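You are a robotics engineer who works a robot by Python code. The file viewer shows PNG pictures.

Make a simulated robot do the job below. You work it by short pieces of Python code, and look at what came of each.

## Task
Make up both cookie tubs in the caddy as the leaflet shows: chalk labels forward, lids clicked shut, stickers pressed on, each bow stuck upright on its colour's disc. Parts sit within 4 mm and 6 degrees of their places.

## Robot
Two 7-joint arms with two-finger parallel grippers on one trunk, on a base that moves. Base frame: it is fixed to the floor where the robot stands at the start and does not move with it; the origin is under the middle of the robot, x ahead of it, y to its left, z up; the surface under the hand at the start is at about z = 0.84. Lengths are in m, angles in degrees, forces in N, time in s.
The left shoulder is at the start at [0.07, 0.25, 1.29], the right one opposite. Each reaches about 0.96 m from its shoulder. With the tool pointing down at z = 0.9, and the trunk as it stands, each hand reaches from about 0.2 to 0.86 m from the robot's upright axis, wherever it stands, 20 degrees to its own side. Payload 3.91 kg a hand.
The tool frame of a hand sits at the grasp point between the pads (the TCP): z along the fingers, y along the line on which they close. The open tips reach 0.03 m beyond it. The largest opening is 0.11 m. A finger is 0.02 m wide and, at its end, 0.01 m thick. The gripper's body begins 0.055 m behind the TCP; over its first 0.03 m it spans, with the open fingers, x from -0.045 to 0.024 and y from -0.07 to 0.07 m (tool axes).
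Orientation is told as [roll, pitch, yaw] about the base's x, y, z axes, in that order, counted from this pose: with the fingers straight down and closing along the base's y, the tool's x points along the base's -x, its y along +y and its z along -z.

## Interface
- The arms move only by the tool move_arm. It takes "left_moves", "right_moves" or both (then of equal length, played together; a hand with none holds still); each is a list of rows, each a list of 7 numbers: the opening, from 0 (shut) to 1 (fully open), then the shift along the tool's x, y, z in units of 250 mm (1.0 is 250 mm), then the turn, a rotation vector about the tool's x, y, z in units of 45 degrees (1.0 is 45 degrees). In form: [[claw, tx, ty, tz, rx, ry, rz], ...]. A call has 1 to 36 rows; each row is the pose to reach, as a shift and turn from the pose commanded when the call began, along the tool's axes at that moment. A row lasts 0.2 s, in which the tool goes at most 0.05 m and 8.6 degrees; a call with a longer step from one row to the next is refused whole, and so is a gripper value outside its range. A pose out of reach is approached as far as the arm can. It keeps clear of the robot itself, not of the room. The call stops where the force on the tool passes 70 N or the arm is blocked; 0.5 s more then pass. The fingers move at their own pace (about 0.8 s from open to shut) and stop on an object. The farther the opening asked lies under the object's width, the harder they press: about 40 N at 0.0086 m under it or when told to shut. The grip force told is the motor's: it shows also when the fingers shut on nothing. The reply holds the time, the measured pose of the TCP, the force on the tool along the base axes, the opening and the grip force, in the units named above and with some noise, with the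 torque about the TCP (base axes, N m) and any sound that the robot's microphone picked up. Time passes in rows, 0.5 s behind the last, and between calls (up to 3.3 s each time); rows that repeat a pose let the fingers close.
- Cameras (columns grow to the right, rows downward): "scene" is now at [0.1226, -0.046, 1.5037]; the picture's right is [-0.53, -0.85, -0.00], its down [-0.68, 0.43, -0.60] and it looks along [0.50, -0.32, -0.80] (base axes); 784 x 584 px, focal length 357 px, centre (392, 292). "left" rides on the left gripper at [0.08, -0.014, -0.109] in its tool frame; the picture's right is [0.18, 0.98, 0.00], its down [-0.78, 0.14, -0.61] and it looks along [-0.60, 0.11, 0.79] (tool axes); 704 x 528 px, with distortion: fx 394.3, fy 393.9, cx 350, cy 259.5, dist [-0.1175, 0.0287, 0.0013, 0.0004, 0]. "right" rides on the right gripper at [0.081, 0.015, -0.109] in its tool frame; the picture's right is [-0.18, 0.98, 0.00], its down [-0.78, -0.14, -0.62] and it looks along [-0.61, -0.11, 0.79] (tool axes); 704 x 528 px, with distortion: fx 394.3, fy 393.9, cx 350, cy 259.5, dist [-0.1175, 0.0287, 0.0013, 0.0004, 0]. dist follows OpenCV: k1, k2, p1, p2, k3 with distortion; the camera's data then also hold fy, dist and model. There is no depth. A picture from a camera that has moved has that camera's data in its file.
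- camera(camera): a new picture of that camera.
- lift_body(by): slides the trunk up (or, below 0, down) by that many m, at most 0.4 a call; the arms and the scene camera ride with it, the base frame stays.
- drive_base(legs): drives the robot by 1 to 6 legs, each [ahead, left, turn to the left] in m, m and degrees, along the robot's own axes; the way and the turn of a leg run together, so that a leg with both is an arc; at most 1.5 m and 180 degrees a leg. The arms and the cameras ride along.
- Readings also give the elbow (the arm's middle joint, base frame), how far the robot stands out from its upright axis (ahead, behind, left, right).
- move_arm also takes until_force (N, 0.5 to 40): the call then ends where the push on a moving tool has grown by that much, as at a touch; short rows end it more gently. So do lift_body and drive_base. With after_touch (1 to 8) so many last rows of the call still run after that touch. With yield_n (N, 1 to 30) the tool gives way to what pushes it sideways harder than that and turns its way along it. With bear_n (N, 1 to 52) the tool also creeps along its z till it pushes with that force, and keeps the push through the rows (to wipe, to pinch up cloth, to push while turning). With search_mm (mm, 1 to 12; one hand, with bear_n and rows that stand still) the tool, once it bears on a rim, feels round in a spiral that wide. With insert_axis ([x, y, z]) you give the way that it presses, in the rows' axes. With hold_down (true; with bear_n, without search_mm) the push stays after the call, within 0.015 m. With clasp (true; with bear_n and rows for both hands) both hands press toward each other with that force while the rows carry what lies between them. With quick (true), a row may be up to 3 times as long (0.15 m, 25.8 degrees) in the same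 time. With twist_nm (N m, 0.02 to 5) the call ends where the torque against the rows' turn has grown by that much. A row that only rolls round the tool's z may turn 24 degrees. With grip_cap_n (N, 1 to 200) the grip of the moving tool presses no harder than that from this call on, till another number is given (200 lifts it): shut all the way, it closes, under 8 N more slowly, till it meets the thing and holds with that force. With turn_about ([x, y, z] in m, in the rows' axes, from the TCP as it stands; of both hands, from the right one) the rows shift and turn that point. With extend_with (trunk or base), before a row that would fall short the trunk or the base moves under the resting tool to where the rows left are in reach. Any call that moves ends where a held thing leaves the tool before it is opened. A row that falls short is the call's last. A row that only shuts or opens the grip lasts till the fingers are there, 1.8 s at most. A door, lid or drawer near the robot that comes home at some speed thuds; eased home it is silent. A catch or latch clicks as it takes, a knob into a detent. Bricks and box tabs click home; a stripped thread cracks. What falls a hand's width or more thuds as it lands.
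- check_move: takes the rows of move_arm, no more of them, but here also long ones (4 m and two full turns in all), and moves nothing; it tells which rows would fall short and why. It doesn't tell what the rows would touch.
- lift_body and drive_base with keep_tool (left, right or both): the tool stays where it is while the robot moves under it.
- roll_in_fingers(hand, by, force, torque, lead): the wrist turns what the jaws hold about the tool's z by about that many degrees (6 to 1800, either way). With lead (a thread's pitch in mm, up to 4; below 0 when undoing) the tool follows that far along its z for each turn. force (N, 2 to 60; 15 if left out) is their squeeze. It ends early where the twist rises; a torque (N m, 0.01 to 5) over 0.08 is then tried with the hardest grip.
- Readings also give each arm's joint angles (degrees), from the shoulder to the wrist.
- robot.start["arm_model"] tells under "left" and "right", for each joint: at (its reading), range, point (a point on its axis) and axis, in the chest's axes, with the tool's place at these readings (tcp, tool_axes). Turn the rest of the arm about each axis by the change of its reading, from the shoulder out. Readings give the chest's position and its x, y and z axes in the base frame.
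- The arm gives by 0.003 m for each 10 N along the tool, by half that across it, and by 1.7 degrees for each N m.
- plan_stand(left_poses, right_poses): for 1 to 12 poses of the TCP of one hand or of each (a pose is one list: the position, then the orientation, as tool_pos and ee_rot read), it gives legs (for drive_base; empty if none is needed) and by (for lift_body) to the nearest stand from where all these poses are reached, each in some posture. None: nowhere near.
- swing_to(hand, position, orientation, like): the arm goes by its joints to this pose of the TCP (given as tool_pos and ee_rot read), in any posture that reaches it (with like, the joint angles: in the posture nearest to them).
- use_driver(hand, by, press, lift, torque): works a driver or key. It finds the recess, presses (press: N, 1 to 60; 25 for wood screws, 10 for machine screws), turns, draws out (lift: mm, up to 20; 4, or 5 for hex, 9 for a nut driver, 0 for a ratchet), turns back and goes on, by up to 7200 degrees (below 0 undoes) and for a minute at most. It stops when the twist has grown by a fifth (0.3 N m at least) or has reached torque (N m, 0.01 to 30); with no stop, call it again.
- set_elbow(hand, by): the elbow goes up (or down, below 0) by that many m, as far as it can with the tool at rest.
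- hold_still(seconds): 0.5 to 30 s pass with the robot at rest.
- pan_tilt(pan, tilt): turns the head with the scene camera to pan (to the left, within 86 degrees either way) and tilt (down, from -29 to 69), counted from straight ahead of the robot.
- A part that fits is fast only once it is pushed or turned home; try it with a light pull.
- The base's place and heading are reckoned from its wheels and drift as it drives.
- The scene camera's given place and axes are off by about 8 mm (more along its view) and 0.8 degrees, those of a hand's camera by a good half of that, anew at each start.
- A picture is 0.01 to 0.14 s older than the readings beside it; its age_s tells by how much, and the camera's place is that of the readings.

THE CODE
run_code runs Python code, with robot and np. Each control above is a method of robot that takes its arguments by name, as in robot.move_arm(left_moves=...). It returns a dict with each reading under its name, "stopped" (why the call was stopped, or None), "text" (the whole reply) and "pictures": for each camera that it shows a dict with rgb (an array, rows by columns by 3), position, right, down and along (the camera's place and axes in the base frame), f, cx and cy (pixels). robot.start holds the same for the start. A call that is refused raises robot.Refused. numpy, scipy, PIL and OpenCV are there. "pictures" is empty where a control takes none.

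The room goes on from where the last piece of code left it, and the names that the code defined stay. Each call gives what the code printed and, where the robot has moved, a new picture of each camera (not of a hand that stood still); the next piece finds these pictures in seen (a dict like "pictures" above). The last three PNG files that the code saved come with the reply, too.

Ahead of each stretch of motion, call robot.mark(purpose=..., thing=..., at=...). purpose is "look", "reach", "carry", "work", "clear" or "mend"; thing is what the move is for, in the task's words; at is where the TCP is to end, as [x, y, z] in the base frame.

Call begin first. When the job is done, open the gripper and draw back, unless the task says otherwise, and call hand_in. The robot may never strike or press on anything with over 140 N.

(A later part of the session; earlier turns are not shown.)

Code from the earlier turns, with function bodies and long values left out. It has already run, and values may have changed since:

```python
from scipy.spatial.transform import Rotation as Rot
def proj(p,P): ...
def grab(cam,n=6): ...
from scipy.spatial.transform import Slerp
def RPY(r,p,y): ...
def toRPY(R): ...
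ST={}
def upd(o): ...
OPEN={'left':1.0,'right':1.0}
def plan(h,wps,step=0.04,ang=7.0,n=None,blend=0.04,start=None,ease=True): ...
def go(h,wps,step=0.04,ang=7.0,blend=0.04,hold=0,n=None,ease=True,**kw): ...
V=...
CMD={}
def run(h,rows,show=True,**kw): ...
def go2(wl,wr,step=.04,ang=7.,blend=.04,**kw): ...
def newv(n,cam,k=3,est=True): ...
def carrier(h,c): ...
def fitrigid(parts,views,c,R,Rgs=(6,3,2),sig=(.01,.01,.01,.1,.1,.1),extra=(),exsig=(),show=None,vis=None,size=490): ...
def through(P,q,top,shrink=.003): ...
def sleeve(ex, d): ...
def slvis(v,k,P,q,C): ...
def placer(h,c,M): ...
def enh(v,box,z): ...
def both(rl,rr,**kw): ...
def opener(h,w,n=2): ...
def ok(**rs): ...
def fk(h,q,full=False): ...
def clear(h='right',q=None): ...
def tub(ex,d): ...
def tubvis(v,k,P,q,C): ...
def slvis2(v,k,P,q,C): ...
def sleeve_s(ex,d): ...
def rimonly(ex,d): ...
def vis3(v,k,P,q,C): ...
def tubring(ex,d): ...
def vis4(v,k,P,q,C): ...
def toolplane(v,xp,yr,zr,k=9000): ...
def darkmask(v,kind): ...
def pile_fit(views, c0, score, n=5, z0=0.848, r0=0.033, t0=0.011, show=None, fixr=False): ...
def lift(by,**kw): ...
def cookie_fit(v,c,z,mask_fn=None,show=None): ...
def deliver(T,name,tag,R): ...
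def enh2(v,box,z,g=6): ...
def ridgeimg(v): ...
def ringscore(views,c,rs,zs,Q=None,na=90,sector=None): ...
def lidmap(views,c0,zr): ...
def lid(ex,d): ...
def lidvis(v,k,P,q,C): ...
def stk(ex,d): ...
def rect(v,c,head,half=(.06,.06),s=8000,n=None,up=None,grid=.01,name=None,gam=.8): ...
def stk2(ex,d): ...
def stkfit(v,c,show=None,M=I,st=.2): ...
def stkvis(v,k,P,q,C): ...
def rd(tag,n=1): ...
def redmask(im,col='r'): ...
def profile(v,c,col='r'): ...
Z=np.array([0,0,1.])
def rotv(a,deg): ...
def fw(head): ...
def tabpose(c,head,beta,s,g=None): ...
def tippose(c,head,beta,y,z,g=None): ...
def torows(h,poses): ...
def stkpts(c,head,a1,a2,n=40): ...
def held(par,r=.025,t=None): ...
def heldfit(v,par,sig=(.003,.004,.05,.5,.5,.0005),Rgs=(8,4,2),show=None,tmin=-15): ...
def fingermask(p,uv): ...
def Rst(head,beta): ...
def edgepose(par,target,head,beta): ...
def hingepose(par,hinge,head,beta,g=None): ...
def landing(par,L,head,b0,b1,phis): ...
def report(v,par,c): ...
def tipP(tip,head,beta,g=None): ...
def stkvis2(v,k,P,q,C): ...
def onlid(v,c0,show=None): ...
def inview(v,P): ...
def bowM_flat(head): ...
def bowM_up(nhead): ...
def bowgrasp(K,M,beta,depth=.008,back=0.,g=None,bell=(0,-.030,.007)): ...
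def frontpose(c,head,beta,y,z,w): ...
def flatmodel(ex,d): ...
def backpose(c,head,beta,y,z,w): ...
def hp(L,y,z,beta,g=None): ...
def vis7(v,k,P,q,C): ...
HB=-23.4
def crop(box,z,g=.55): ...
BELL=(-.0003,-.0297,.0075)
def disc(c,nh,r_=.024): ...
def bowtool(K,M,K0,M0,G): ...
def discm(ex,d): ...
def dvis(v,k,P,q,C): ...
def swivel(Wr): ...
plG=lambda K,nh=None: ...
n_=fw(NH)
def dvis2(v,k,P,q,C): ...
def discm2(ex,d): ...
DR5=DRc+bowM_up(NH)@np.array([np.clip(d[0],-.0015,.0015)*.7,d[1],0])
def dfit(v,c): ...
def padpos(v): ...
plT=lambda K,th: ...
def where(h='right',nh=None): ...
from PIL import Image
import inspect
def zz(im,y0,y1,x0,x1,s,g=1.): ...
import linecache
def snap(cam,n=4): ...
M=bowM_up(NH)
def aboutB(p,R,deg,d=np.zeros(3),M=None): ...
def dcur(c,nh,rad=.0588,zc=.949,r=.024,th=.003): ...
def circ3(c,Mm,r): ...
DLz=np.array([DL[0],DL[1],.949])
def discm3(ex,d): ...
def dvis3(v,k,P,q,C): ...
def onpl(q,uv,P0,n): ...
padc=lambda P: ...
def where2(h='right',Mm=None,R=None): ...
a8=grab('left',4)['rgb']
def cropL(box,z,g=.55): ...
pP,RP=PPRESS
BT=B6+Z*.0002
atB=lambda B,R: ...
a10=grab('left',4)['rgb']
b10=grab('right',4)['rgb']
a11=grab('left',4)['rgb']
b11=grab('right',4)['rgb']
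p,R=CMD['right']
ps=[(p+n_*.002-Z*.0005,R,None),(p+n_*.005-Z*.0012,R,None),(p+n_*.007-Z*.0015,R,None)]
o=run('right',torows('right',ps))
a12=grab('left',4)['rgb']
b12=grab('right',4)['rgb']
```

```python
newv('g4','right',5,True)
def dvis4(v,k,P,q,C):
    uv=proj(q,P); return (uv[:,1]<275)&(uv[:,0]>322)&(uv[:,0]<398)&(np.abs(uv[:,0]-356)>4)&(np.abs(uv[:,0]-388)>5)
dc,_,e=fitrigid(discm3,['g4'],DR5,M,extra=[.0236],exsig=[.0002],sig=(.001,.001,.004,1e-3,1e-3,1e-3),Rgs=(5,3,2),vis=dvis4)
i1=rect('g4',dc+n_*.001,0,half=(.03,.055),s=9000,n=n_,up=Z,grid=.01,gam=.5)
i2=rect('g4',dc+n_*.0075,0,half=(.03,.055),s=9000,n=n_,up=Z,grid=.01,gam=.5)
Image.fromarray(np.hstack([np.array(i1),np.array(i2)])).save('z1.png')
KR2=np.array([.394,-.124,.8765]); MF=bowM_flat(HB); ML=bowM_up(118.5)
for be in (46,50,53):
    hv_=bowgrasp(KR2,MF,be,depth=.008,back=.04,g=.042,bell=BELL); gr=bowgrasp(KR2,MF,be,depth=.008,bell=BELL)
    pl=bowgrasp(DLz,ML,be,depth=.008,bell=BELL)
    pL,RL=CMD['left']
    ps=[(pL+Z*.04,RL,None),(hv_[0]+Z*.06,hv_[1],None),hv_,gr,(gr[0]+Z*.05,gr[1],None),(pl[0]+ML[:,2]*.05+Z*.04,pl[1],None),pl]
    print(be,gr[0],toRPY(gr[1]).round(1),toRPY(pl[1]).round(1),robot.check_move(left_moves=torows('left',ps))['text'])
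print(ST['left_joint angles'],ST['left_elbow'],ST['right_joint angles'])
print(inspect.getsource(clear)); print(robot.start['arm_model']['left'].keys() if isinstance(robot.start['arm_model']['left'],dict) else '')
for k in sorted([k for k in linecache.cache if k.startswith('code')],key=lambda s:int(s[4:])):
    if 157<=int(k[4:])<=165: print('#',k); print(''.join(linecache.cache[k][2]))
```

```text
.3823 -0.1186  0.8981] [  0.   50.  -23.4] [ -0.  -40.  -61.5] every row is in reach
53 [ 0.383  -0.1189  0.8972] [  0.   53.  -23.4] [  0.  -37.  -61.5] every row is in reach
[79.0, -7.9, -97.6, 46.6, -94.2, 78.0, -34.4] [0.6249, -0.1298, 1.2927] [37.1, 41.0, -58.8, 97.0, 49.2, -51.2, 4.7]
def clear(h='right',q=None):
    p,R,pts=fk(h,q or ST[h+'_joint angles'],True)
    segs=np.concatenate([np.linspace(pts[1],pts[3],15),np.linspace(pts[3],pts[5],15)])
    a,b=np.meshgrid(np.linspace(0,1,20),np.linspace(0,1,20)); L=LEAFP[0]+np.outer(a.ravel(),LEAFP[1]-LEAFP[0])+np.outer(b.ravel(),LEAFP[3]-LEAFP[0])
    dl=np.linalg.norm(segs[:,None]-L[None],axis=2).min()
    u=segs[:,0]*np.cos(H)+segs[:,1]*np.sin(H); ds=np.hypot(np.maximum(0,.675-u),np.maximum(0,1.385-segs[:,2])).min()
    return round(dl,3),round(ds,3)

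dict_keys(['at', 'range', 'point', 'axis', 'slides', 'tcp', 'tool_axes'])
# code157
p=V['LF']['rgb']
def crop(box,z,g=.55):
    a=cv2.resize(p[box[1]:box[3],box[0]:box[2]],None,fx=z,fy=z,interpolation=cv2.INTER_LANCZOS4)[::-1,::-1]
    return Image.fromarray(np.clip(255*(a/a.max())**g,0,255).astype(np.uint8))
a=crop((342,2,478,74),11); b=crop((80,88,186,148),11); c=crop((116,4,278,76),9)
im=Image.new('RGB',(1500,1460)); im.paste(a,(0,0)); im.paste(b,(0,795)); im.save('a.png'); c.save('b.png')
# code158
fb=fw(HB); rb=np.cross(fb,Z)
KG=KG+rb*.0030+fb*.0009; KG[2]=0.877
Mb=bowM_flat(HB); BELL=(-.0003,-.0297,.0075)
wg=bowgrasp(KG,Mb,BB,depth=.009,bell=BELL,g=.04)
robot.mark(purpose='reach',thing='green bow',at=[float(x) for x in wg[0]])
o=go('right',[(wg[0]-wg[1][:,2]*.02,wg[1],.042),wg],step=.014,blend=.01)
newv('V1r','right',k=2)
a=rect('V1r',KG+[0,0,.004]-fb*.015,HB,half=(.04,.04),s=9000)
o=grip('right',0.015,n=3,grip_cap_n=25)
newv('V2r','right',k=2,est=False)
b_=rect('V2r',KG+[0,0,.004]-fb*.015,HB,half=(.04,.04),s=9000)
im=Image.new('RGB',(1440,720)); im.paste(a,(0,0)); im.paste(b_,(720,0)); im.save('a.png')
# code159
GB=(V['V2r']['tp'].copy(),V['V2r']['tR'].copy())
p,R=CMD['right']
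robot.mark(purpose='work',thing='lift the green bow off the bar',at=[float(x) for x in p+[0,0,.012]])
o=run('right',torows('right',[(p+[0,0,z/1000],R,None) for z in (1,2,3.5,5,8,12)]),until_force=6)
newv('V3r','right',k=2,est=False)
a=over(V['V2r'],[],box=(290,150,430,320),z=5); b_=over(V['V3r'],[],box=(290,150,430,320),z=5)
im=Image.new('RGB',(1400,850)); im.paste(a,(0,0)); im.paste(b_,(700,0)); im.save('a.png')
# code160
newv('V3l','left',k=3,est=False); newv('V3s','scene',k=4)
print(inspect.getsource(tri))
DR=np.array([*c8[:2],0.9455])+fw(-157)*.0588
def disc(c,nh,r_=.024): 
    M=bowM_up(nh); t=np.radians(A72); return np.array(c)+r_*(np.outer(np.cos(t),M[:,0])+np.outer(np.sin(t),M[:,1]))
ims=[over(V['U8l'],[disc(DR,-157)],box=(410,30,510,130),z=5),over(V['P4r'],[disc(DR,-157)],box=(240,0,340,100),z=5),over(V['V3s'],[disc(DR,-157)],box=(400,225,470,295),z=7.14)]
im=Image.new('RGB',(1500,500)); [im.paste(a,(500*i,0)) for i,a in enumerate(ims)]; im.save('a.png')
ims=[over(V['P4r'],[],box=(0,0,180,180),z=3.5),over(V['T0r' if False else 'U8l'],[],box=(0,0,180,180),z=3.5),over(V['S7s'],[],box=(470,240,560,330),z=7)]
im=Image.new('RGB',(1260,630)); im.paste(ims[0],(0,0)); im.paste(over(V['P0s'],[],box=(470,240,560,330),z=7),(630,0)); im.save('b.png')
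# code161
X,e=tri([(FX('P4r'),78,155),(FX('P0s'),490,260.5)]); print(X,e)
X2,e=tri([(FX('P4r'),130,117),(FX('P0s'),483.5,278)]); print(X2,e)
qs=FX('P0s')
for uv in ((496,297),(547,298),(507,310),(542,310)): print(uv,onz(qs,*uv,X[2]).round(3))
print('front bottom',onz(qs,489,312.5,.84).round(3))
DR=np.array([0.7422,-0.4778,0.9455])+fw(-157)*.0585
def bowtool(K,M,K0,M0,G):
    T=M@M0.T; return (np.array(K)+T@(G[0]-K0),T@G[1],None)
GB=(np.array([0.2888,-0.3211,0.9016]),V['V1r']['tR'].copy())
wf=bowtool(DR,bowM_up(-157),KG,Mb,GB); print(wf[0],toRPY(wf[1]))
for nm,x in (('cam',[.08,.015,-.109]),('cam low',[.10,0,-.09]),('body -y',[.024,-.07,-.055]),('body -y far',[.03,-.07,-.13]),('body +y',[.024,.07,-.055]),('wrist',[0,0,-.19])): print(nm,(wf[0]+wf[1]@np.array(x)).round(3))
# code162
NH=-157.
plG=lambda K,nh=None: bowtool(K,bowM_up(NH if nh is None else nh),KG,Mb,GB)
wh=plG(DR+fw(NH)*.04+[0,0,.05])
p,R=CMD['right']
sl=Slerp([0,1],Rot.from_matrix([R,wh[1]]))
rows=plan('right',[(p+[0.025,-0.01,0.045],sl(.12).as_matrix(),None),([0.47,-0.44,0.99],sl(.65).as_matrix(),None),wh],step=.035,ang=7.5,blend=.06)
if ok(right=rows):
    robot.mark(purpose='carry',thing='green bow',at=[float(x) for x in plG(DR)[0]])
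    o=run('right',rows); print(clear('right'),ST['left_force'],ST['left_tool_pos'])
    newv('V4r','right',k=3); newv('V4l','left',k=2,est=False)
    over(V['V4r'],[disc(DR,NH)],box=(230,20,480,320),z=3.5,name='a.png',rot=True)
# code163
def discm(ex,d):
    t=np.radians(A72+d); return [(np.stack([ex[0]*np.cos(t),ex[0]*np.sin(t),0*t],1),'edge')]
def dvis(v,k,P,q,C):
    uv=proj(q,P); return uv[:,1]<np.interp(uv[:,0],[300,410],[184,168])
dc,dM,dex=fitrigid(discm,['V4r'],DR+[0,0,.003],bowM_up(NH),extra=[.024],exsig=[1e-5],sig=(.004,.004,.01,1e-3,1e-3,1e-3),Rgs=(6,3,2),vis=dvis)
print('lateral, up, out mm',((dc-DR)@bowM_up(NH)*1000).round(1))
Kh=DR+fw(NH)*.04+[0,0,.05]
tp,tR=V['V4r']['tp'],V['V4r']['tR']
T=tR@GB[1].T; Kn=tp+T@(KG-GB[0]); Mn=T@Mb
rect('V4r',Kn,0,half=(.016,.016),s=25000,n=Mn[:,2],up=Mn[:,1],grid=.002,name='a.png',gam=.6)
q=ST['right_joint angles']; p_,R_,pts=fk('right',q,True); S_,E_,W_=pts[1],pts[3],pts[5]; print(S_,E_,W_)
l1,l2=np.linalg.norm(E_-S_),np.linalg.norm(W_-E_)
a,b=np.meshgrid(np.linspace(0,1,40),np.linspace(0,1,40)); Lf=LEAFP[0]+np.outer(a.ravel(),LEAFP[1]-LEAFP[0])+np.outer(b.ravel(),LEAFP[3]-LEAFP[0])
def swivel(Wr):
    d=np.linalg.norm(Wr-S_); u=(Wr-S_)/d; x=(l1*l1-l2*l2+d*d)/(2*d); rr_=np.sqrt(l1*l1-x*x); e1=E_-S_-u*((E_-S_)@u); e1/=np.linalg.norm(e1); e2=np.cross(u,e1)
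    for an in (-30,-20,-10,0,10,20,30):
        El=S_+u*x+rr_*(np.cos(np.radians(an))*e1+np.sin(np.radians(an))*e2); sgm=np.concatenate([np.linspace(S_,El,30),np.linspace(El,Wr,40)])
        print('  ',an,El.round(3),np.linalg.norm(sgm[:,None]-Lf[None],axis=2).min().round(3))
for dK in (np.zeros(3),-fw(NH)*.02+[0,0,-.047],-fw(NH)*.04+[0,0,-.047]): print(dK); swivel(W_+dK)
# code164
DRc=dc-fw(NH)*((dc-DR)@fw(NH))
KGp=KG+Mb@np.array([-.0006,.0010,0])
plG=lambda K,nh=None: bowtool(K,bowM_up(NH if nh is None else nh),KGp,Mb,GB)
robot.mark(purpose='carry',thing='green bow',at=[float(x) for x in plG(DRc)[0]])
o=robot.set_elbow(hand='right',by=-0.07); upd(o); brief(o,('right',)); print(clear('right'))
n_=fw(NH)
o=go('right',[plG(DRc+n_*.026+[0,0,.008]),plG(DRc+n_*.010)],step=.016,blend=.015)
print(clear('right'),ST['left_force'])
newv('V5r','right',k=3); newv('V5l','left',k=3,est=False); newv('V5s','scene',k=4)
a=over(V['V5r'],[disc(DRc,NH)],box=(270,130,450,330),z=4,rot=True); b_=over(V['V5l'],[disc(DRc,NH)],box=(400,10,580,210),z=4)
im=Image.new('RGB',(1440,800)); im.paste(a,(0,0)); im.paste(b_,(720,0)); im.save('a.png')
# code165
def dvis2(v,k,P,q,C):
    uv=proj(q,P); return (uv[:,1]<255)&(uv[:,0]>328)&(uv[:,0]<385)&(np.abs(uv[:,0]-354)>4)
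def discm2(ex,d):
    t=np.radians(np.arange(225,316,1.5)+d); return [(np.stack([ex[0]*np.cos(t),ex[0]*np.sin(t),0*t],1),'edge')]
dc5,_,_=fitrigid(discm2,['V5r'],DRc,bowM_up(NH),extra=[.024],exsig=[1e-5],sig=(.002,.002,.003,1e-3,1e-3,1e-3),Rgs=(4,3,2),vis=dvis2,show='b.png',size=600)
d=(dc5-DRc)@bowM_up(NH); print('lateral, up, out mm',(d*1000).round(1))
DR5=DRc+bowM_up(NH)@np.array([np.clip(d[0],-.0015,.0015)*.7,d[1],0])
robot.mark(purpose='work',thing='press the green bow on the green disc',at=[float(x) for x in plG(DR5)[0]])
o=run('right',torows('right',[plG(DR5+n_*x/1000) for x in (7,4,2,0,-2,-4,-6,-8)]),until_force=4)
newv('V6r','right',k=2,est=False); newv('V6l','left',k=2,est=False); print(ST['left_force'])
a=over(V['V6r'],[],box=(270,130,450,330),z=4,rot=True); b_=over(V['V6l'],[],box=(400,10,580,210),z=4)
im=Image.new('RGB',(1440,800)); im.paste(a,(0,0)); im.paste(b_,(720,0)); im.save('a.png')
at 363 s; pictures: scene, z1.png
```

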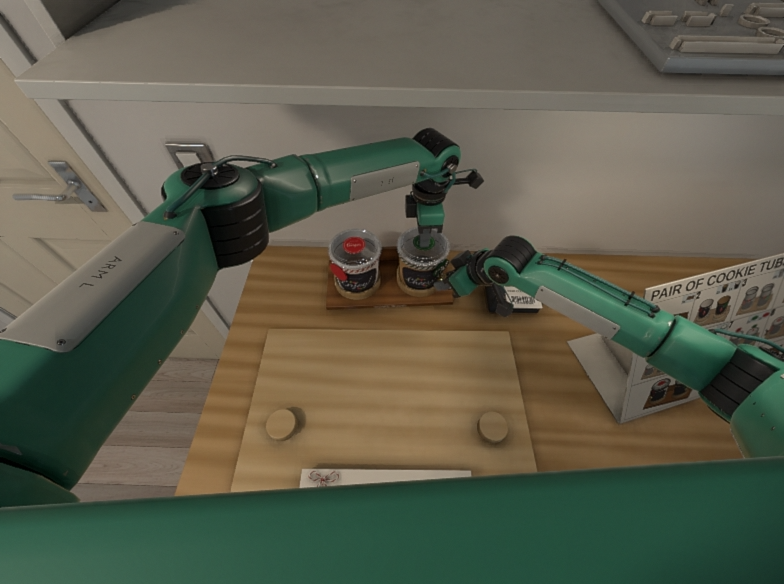

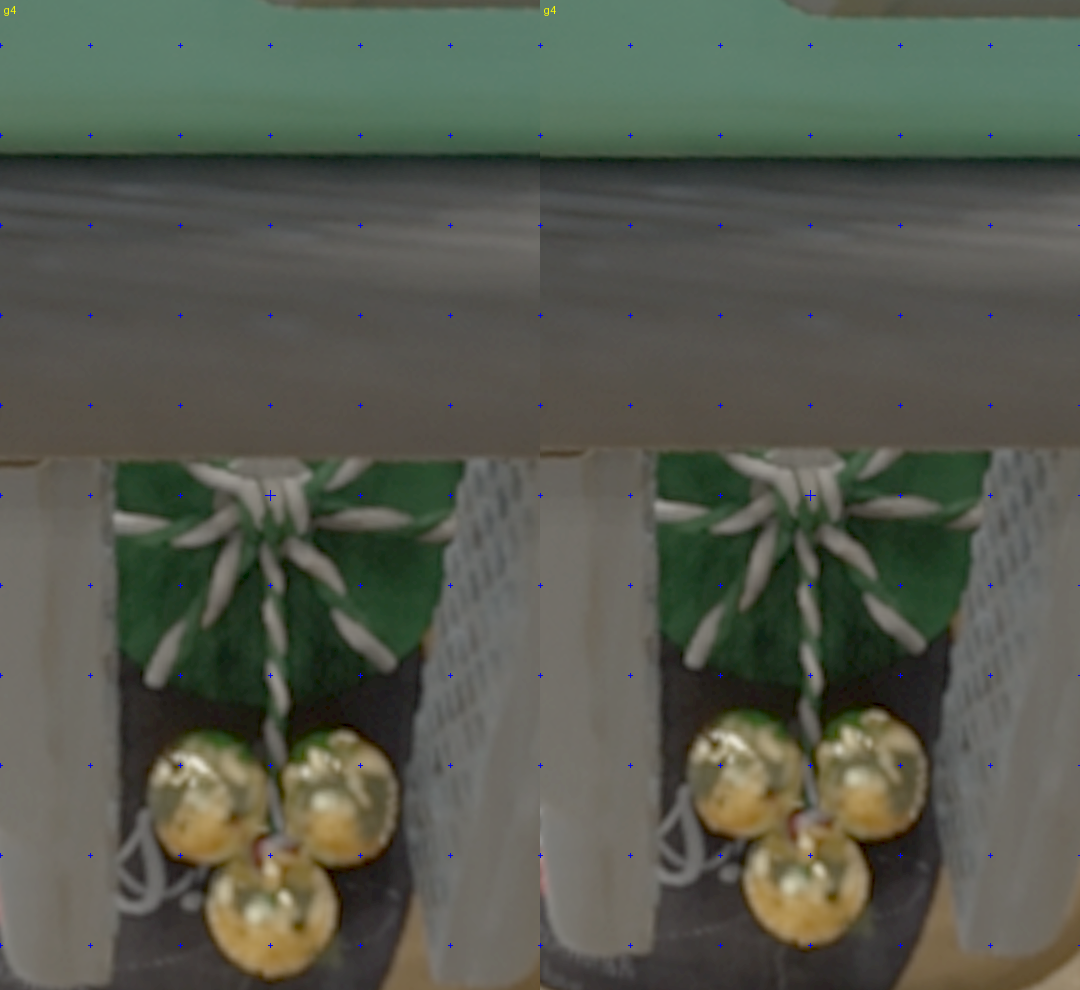

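```python
BR=52.
gr=bowgrasp(KR2,MF,BR,depth=.0075,bell=BELL)
hvL=(gr[0]-gr[1][:,2]*.03+Z*.016,gr[1],.048)
pL,RL=CMD['left']; sl=Slerp([0,1],Rot.from_matrix([RL,hvL[1]]))
rl=plan('left',[(pL+Z*.04,RL,None),([.68,-.41,1.07],sl(.15).as_matrix(),.015),([.48,-.20,1.01],sl(.75).as_matrix(),.04),hvL],step=.036,ang=7.5,blend=.04)
pR,RR=CMD['right']; RS=RPY(0,0,-19.6); sr=Slerp([0,1],Rot.from_matrix([RR,RS]))
LC=np.array([.7968,-.3325,1.05])
rr=plan('right',[(pR+n_*.035+Z*.005,RR,None),(pR+n_*.05+Z*.08,sr(.15).as_matrix(),.025),([.68,-.45,1.075],sr(.55).as_matrix(),.015),(LC+[-.02,-.02,.015],sr(.95).as_matrix(),.009),(LC,RS,.009)],step=.03,ang=7,blend=.035,n=len(rl)+1)
print(len(rl),len(rr))
print(robot.check_move(left_moves=rl)['text']); print(robot.check_move(right_moves=rr)['text'])
def rowpose(h,r):
    p,R=CMD[h]; r=np.array(r); return p+R@r[1:4]*.25,R@Rot.from_rotvec(r[4:]*45,degrees=True).as_matrix()
def hpts(h,p,R):
    s=1 if h=='right' else -1
    L=[[0,0,.03],[0,0,-.02],[0,.06,-.07],[0,-.06,-.07],[-.03,0,-.07],[.08,.015*s,-.109],[0,0,-.13],[0,0,-.19]]
    return p+np.array(L)@R.T
for i in range(len(rr)):
    A=hpts('left',*rowpose('left',rl[min(i,len(rl)-1)])); B=hpts('right',*rowpose('right',rr[i]))
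    print(i,A[0].round(3),B[0].round(3),np.linalg.norm(A[:,None]-B[None],axis=2).min().round(3))
```

```text
18 19
every row is in reach
right hand would fall short: row 11, 12, 13, 14, 15, 16, 17, 18, 19 (row 11: the arm would meet the other arm; short by 0.011 m and 2.0 degrees; the last pose is in reach with the trunk moved by -0.15 m; with extend_with the robot looks for a place from which the rows are in reach)
0 [ 0.739 -0.478  1.003] [ 0.667 -0.51   0.91 ] 0.112
1 [ 0.73  -0.468  1.026] [ 0.65  -0.517  0.917] 0.127
2 [ 0.707 -0.444  1.032] [ 0.642 -0.521  0.935] 0.129
3 [ 0.684 -0.42   1.036] [ 0.638 -0.523  0.957] 0.133
4 [ 0.66  -0.396  1.035] [ 0.636 -0.521  0.976] 0.127
5 [ 0.635 -0.373  1.03 ] [ 0.64  -0.514  0.992] 0.115
6 [ 0.611 -0.349  1.024] [ 0.649 -0.502  1.005] 0.093
7 [ 0.587 -0.325  1.018] [ 0.66  -0.487  1.016] 0.083
8 [ 0.562 -0.301  1.012] [ 0.671 -0.473  1.027] 0.079
9 [ 0.538 -0.277  1.006] [ 0.682 -0.458  1.037] 0.1
10 [ 0.514 -0.252  1.   ] [ 0.694 -0.443  1.042] 0.134
11 [ 0.49  -0.228  0.994] [ 0.708 -0.427  1.043] 0.149
12 [ 0.467 -0.204  0.986] [ 0.723 -0.411  1.042] 0.163
13 [ 0.446 -0.182  0.973] [ 0.738 -0.395  1.04 ] 0.165
14 [ 0.425 -0.161  0.954] [ 0.753 -0.38   1.038] 0.178
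15 [ 0.405 -0.141  0.935] [ 0.768 -0.364  1.036] 0.203
16 [ 0.39  -0.126  0.921] [ 0.782 -0.348  1.031] 0.226
17 [ 0.383 -0.119  0.914] [ 0.792 -0.337  1.024] 0.237
18 [ 0.383 -0.119  0.914] [ 0.797 -0.333  1.02 ] 0.238
at 363 s; pictures: scene
```

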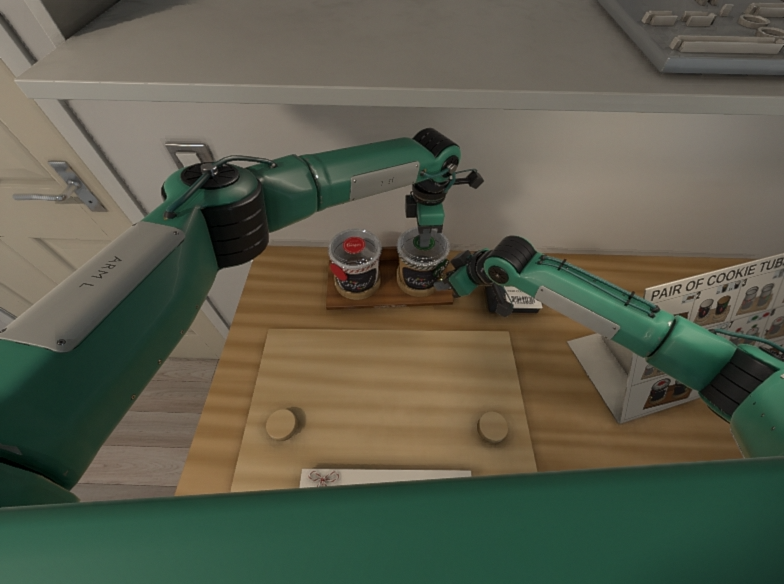

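```python
wr=[(pR+n_*.035+Z*.005,RR,None),(pR+n_*.055+Z*.08,sr(.15).as_matrix(),.025),([.68,-.46,1.075],sr(.55).as_matrix(),.015),(LC+[-.02,-.02,.015],sr(.95).as_matrix(),.009),(LC,RS,.009)]
fine=np.array(plan('right',wr,step=.03,ang=7,blend=.035,n=200,ease=False)); fine=np.vstack([[OPEN['right'],0,0,0,0,0,0],fine])
sp=np.array([.3,.45,.5,.5,.5,.5,.5,.55,.6,.7,.85,1,1.15,1.25,1.3,1.3,1.3,1.2,1,.7,.35]); idx=np.round(np.cumsum(sp)/sp.sum()*200).astype(int)
rr=[list(map(float,fine[i])) for i in idx]
rl2=rl+[rl[-1]]*(len(rr)-len(rl))
ds=[]
for i in range(len(rr)):
    A=hpts('left',*rowpose('left',rl2[i])); B=hpts('right',*rowpose('right',rr[i])); ds.append(np.linalg.norm(A[:,None]-B[None],axis=2).min().round(3))
print(ds); print('steps',(np.linalg.norm(np.diff(np.array(rr)[:,1:4],axis=0),axis=1)*.25).max(),(np.linalg.norm(np.diff(np.array(rr)[:,4:],axis=0),axis=1)*45).max())
print(robot.check_move(left_moves=rl2,right_moves=rr)['text'])
```

```text
[np.float64(0.108), np.float64(0.115), np.float64(0.122), np.float64(0.132), np.float64(0.13), np.float64(0.133), np.float64(0.146), np.float64(0.155), np.float64(0.149), np.float64(0.147), np.float64(0.152), np.float64(0.168), np.float64(0.197), np.float64(0.2), np.float64(0.21), np.float64(0.22), np.float64(0.228), np.float64(0.235), np.float64(0.237), np.float64(0.237), np.float64(0.238)]
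steps 0.0326064332300801 5.709662503402737
every row is in reach
at 363 s; pictures: scene
```

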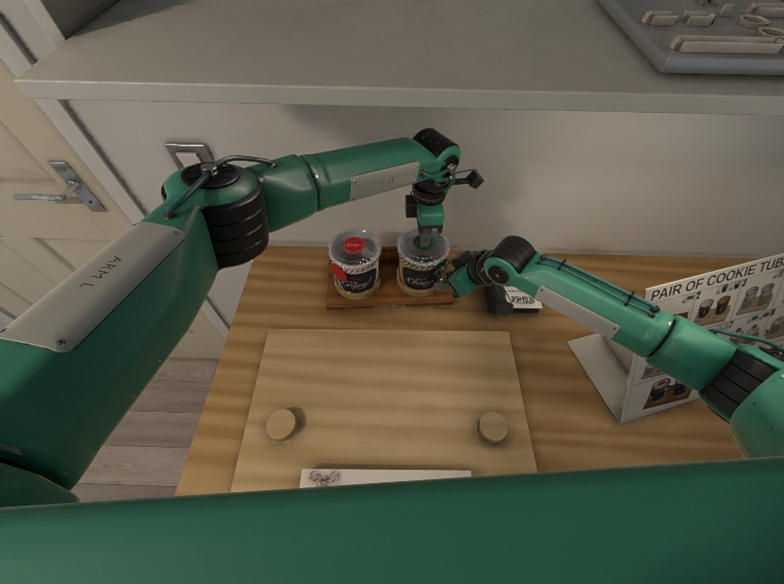

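```python
robot.mark(purpose='reach',thing='red bow (left hand); left tub lid, to steady it (right hand)',at=[float(x) for x in gr[0]])
o=both(rl2,rr)
print(clear('right'),clear('left'))
newv('r1l','left',4,True); newv('r1r','right',4,True); newv('r1s','scene',4)
rect('r1l',KR2+[0,0,.004]-fw(HB)*.015,HB,half=(.045,.045),s=10000,name='z1.png')
```

```text
t 367.8 stopped: None
left [0.406, -0.1282, 0.9314] [-0.5, 52.2, -24.0] F [-0.6, -0.1, 0.6] T [0.01, 0.0, -0.02] open 0.0477 grip 0.0 q [54.0, 32.1, -100.2, 109.0, -78.6, 87.1, -107.6] elb [0.6143, 0.16, 1.1575]
right [0.7967, -0.3339, 1.0492] [-0.3, 0.0, -19.7] F [1.1, 0.2, 0.5] T [0.03, -0.01, 0.0] open 0.0093 grip 0.1 q [63.2, -0.7, -60.0, 59.6, 51.0, -99.3, 49.8] elb [0.4662, -0.5004, 1.1957]
  > left joints allow a turn about the tool's z of: [60.0, -300.0]
  > right joints allow a turn about the tool's z of: [140.0, -220.0]
  > stops so far: 1
  est left [ 0.4054 -0.1283  0.9319] [ -0.2  52.1 -23.7]
  est right [ 0.7968 -0.3329  1.0498] [ -0.1   0.  -19.6]
(np.float64(0.241), np.float64(0.142)) (np.float64(0.55), np.float64(0.289))
at 368 s; pictures: scene, right, left, z1.png
```

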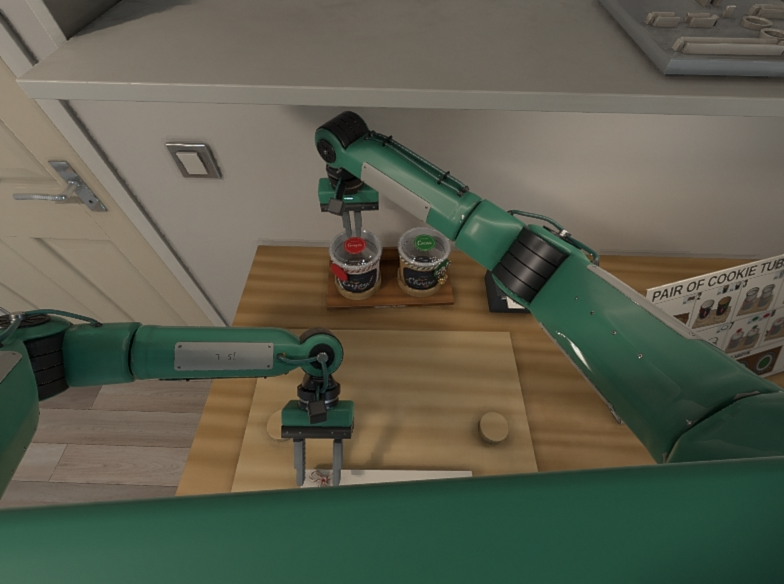

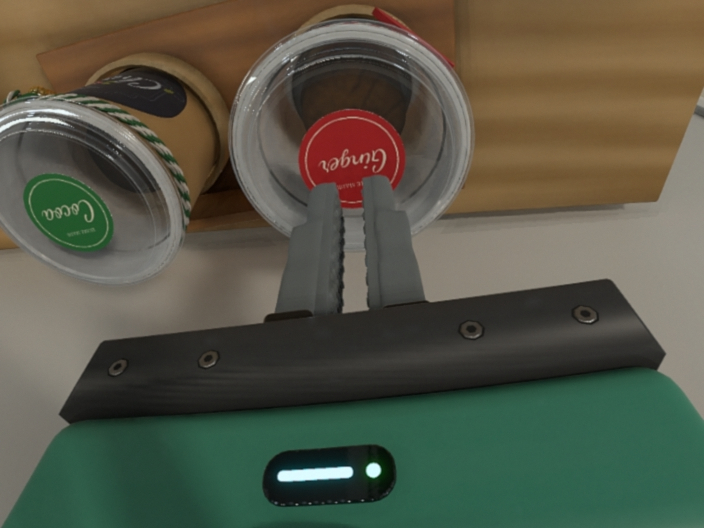

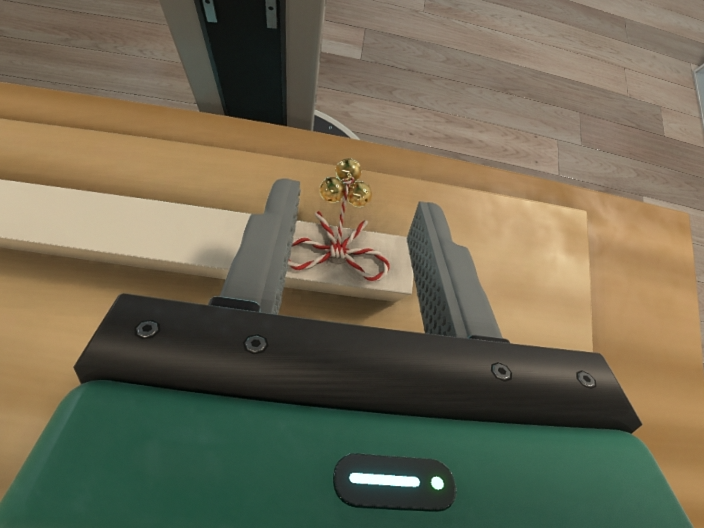

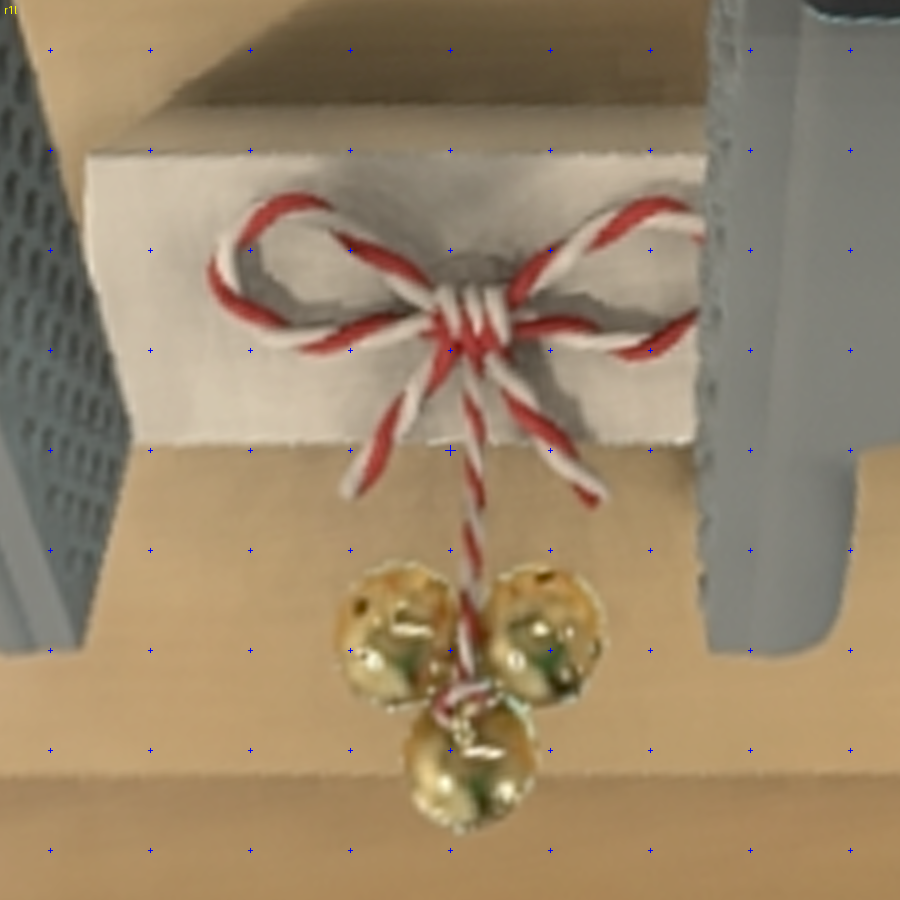

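```python
fb=fw(HB); rb=np.cross(fb,Z)
KR3=KR2+rb*.0023-fb*.0018; KR3[2]=.8768
gr=bowgrasp(KR3,MF,BR,depth=.0075,bell=BELL,g=.036)
robot.mark(purpose='reach',thing='red bow',at=[float(x) for x in gr[0]])
o=go('left',[(gr[0]-gr[1][:,2]*.012+Z*.008,gr[1],.04),(gr[0]+Z*.003-gr[1][:,2]*.002,gr[1],.036),gr],step=.007,blend=.006,until_force=2.5)
newv('r2l','left',4,True)
i1=rect('r2l',KR3+[0,0,.004]-fb*.015,HB,half=(.035,.04),s=10000)
i2=rect('r2l',KR3+[0,0,.0075]-fb*.0297,HB,half=(.035,.04),s=10000)
Image.fromarray(np.hstack([np.array(i1),np.array(i2)])).save('z1.png')
```

```text
t 370.2 stopped: None
left [0.3817, -0.121, 0.8964] [0.0, 51.8, -23.5] F [-0.2, 0.8, 0.0] T [0.0, -0.01, -0.01] open 0.0369 grip 0.0 q [51.3, 31.2, -103.3, 107.9, -82.3, 83.6, -107.6] elb [0.6055, 0.1583, 1.1436]
  > left joints allow a turn about the tool's z of: [60.0, -300.0]
  > stops so far: 1
  est [ 0.3809 -0.1206  0.8976] [ -0.   51.9 -23.4]
at 370 s; pictures: scene, left, z1.png
```

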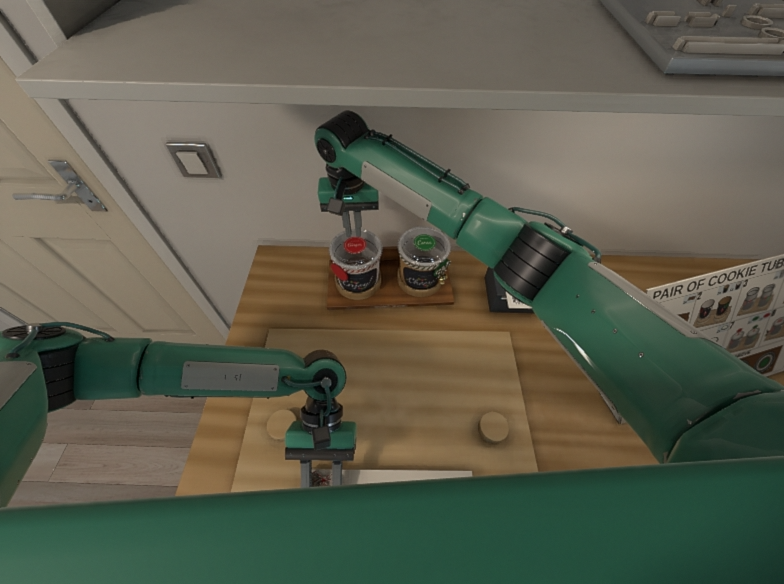

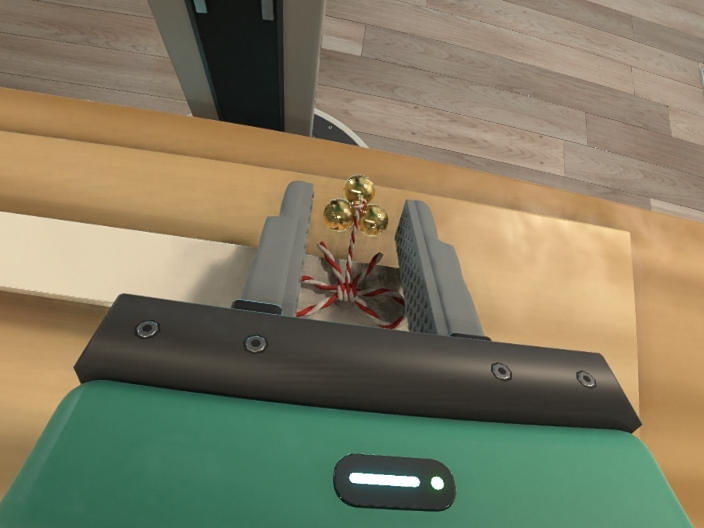

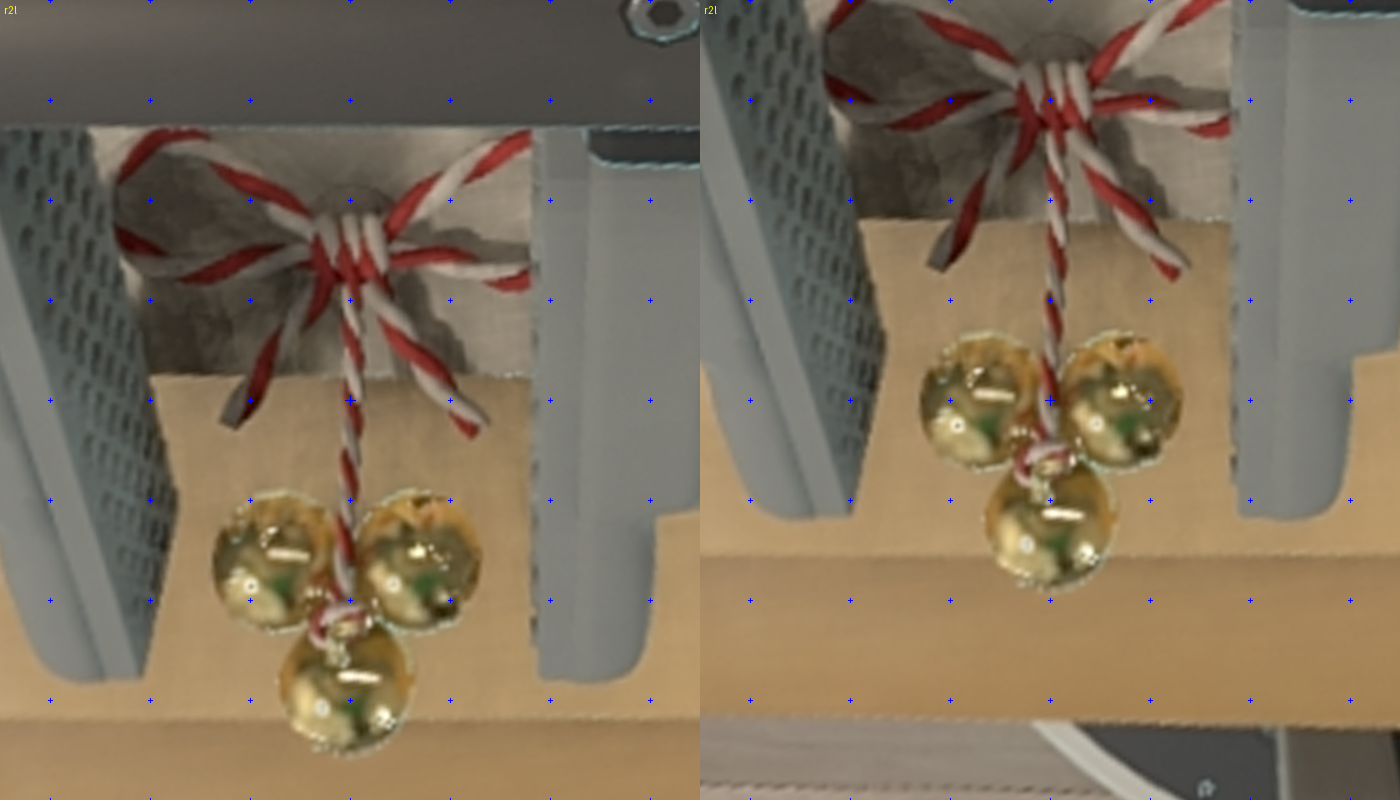

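```python
btL=np.array([0,0,.0225])
def aboutL(p,R,deg,d,Mm,g=None):
    B=p+R@btL; R2=Rot.from_rotvec(Mm[:,0]*np.radians(-deg)).as_matrix()@R
    return (B+d-R2@btL,R2,g)
def where3(h,Mm,btt):
    R=CMD[h][1]; F=np.array(ST[h+'_force'])@Mm; T=np.array(ST[h+'_torque'])@Mm
    B=(R@btt)@Mm; pad=B+[0,.0307,-.0075]; tip=(R@[-.01,0,.03])@Mm
    tp_,tt_=pad[1]*F[2]-pad[2]*F[1],tip[1]*F[2]-tip[2]*F[1]
    print('F (lat,up,out)',F.round(1),'T',T.round(3),'if pad',round(tp_,3),'if tips',round(tt_,3),'pad force',round((T[0]-tt_)/(pad[1]-tip[1]),1))
p,R=CMD['left']
ps=[(p,R,.015)]*3+[aboutL(p,R,1.5,-Z*.0008,MF,.015),aboutL(p,R,3,-Z*.0016,MF,.015)]
print(toRPY(ps[-1][1]))
robot.mark(purpose='reach',thing='red bow',at=[float(x) for x in ps[-1][0]])
o=run('left',torows('left',ps),grip_cap_n=45)
o=robot.hold_still(seconds=.6); upd(o); where3('left',MF,btL); print(o['left_tool_pos'],o['left_ee_rot'],o['left_opening'])
newv('r3l','left',4,False)
Image.fromarray(np.hstack([zz(V['r2l']['rgb'],150,330,290,420,5,1.2),zz(V['r3l']['rgb'],150,330,290,420,5,1.2)])).save('z1.png')
```

```text
[ -0.0031  54.9333 -23.4358]
t 371.7 stopped: None
left [0.382, -0.1215, 0.8971] [-0.2, 55.0, -23.5] F [-1.4, 2.1, 7.4] T [0.03, -0.05, 0.03] open 0.026 grip 39.7 q [50.7, 30.6, -102.9, 105.6, -79.4, 85.0, -109.6] elb [0.6041, 0.1547, 1.1388]
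  > left joints allow a turn about the tool's z of: [60.0, -300.0]
  > stops so far: 1
  est [ 0.3816 -0.1209  0.895 ] [ -0.   54.9 -23.4]
F (lat,up,out) [-1.5 -1.2  7.2] T [-0.026  0.01   0.07 ] if pad 0.064 if tips -0.165 pad force 4.5
[0.382, -0.1215, 0.8971] [-0.3, 55.0, -23.6] 0.0259
at 372 s; pictures: scene, left, z1.png
```

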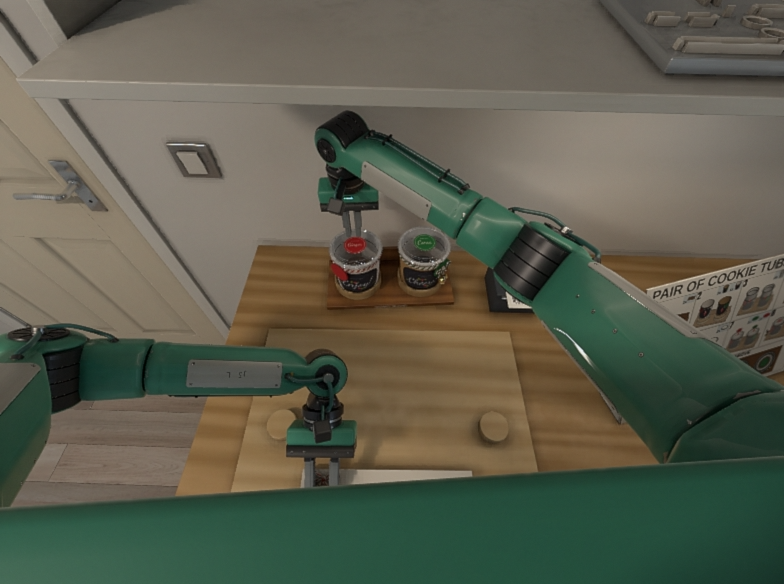

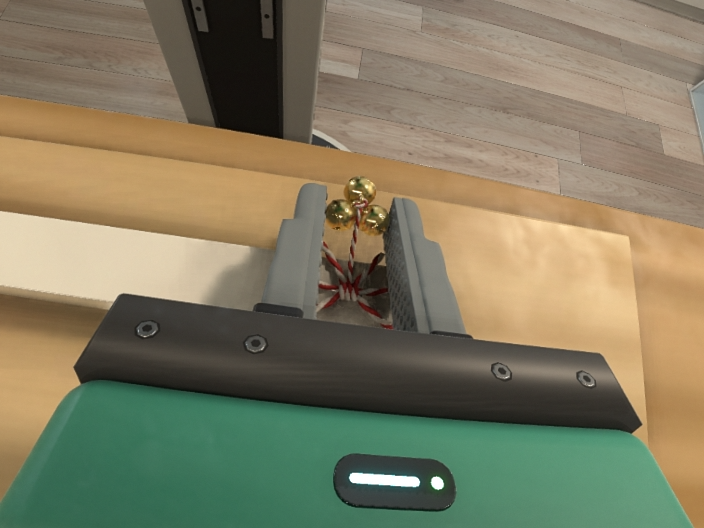

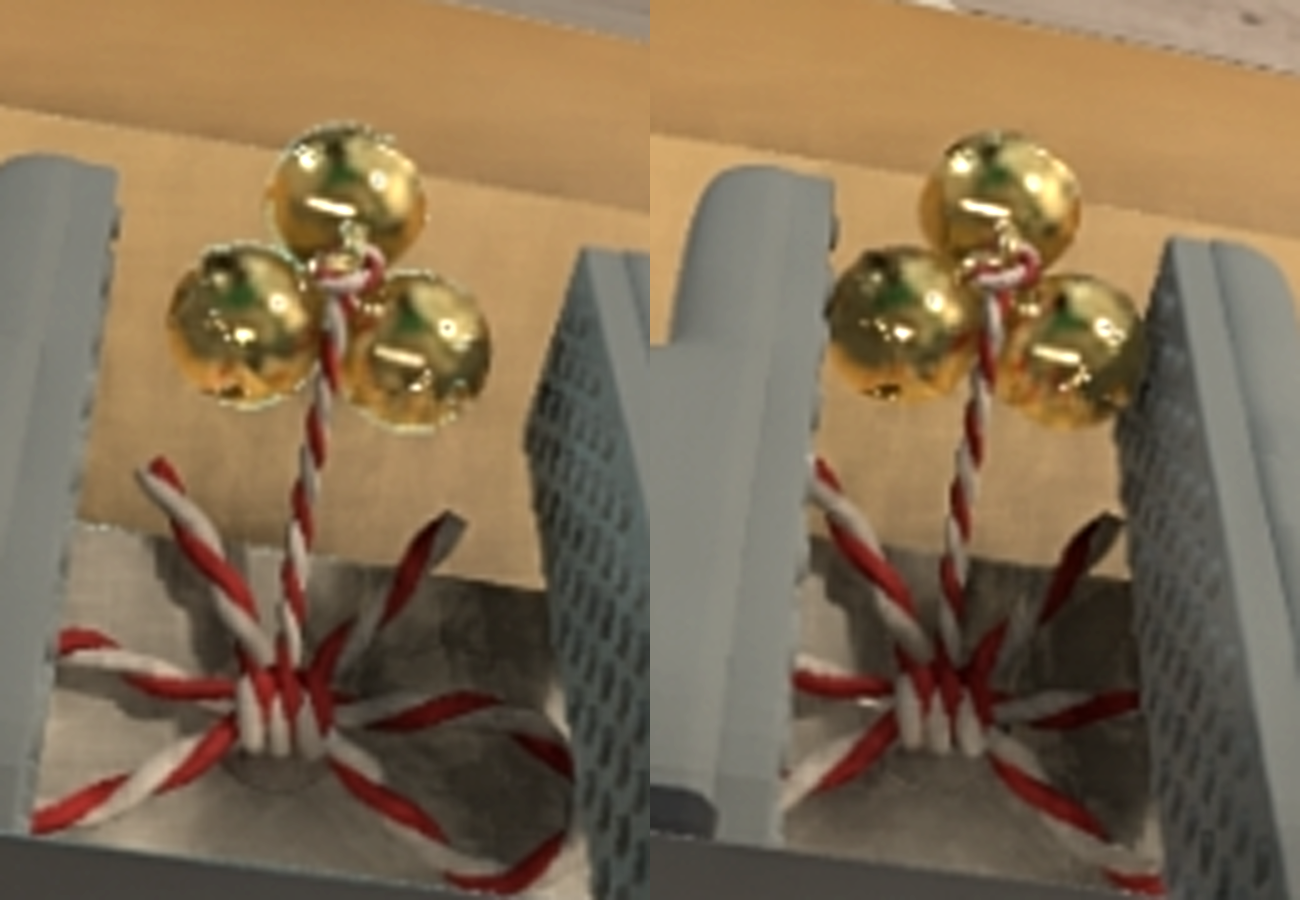

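```python
p,R=CMD['left']
ps=[aboutL(p,R,1.5,Z*0,MF),aboutL(p,R,3,Z*0,MF)]
robot.mark(purpose='reach',thing='red bow',at=[float(x) for x in ps[-1][0]])
o=run('left',torows('left',ps+[ps[-1]]*2))
where3('left',MF,btL)
o=robot.hold_still(seconds=.6); upd(o); where3('left',MF,btL); print(o['left_tool_pos'],o['left_ee_rot'],o['left_opening'])
newv('r4l','left',4,False)
Image.fromarray(np.hstack([zz(V['r3l']['rgb'],150,330,290,420,5,1.2),zz(V['r4l']['rgb'],150,330,290,420,5,1.2)])).save('z1.png')
```

```text
t 373.2 stopped: None
left [0.3823, -0.1219, 0.8969] [-0.4, 57.8, -23.8] F [1.8, 0.8, 8.1] T [0.03, -0.06, -0.07] open 0.0259 grip 39.9 q [50.2, 30.2, -102.6, 103.9, -77.1, 86.3, -111.0] elb [0.6006, 0.1497, 1.1355]
  > left joints allow a turn about the tool's z of: [60.0, -300.0]
  > stops so far: 1
  est [ 0.3822 -0.1211  0.894 ] [ -0.   57.9 -23.4]
F (lat,up,out) [-1.4  1.3  8.1] T [ 0.043  0.051 -0.07 ] if pad 0.12 if tips -0.13 pad force 5.5
F (lat,up,out) [-2.7  1.1  8.6] T [-0.003  0.032  0.06 ] if pad 0.122 if tips -0.145 pad force 4.5
[0.3823, -0.1218, 0.8969] [-0.4, 57.8, -23.8] 0.0259
at 374 s; pictures: scene, z1.png
```

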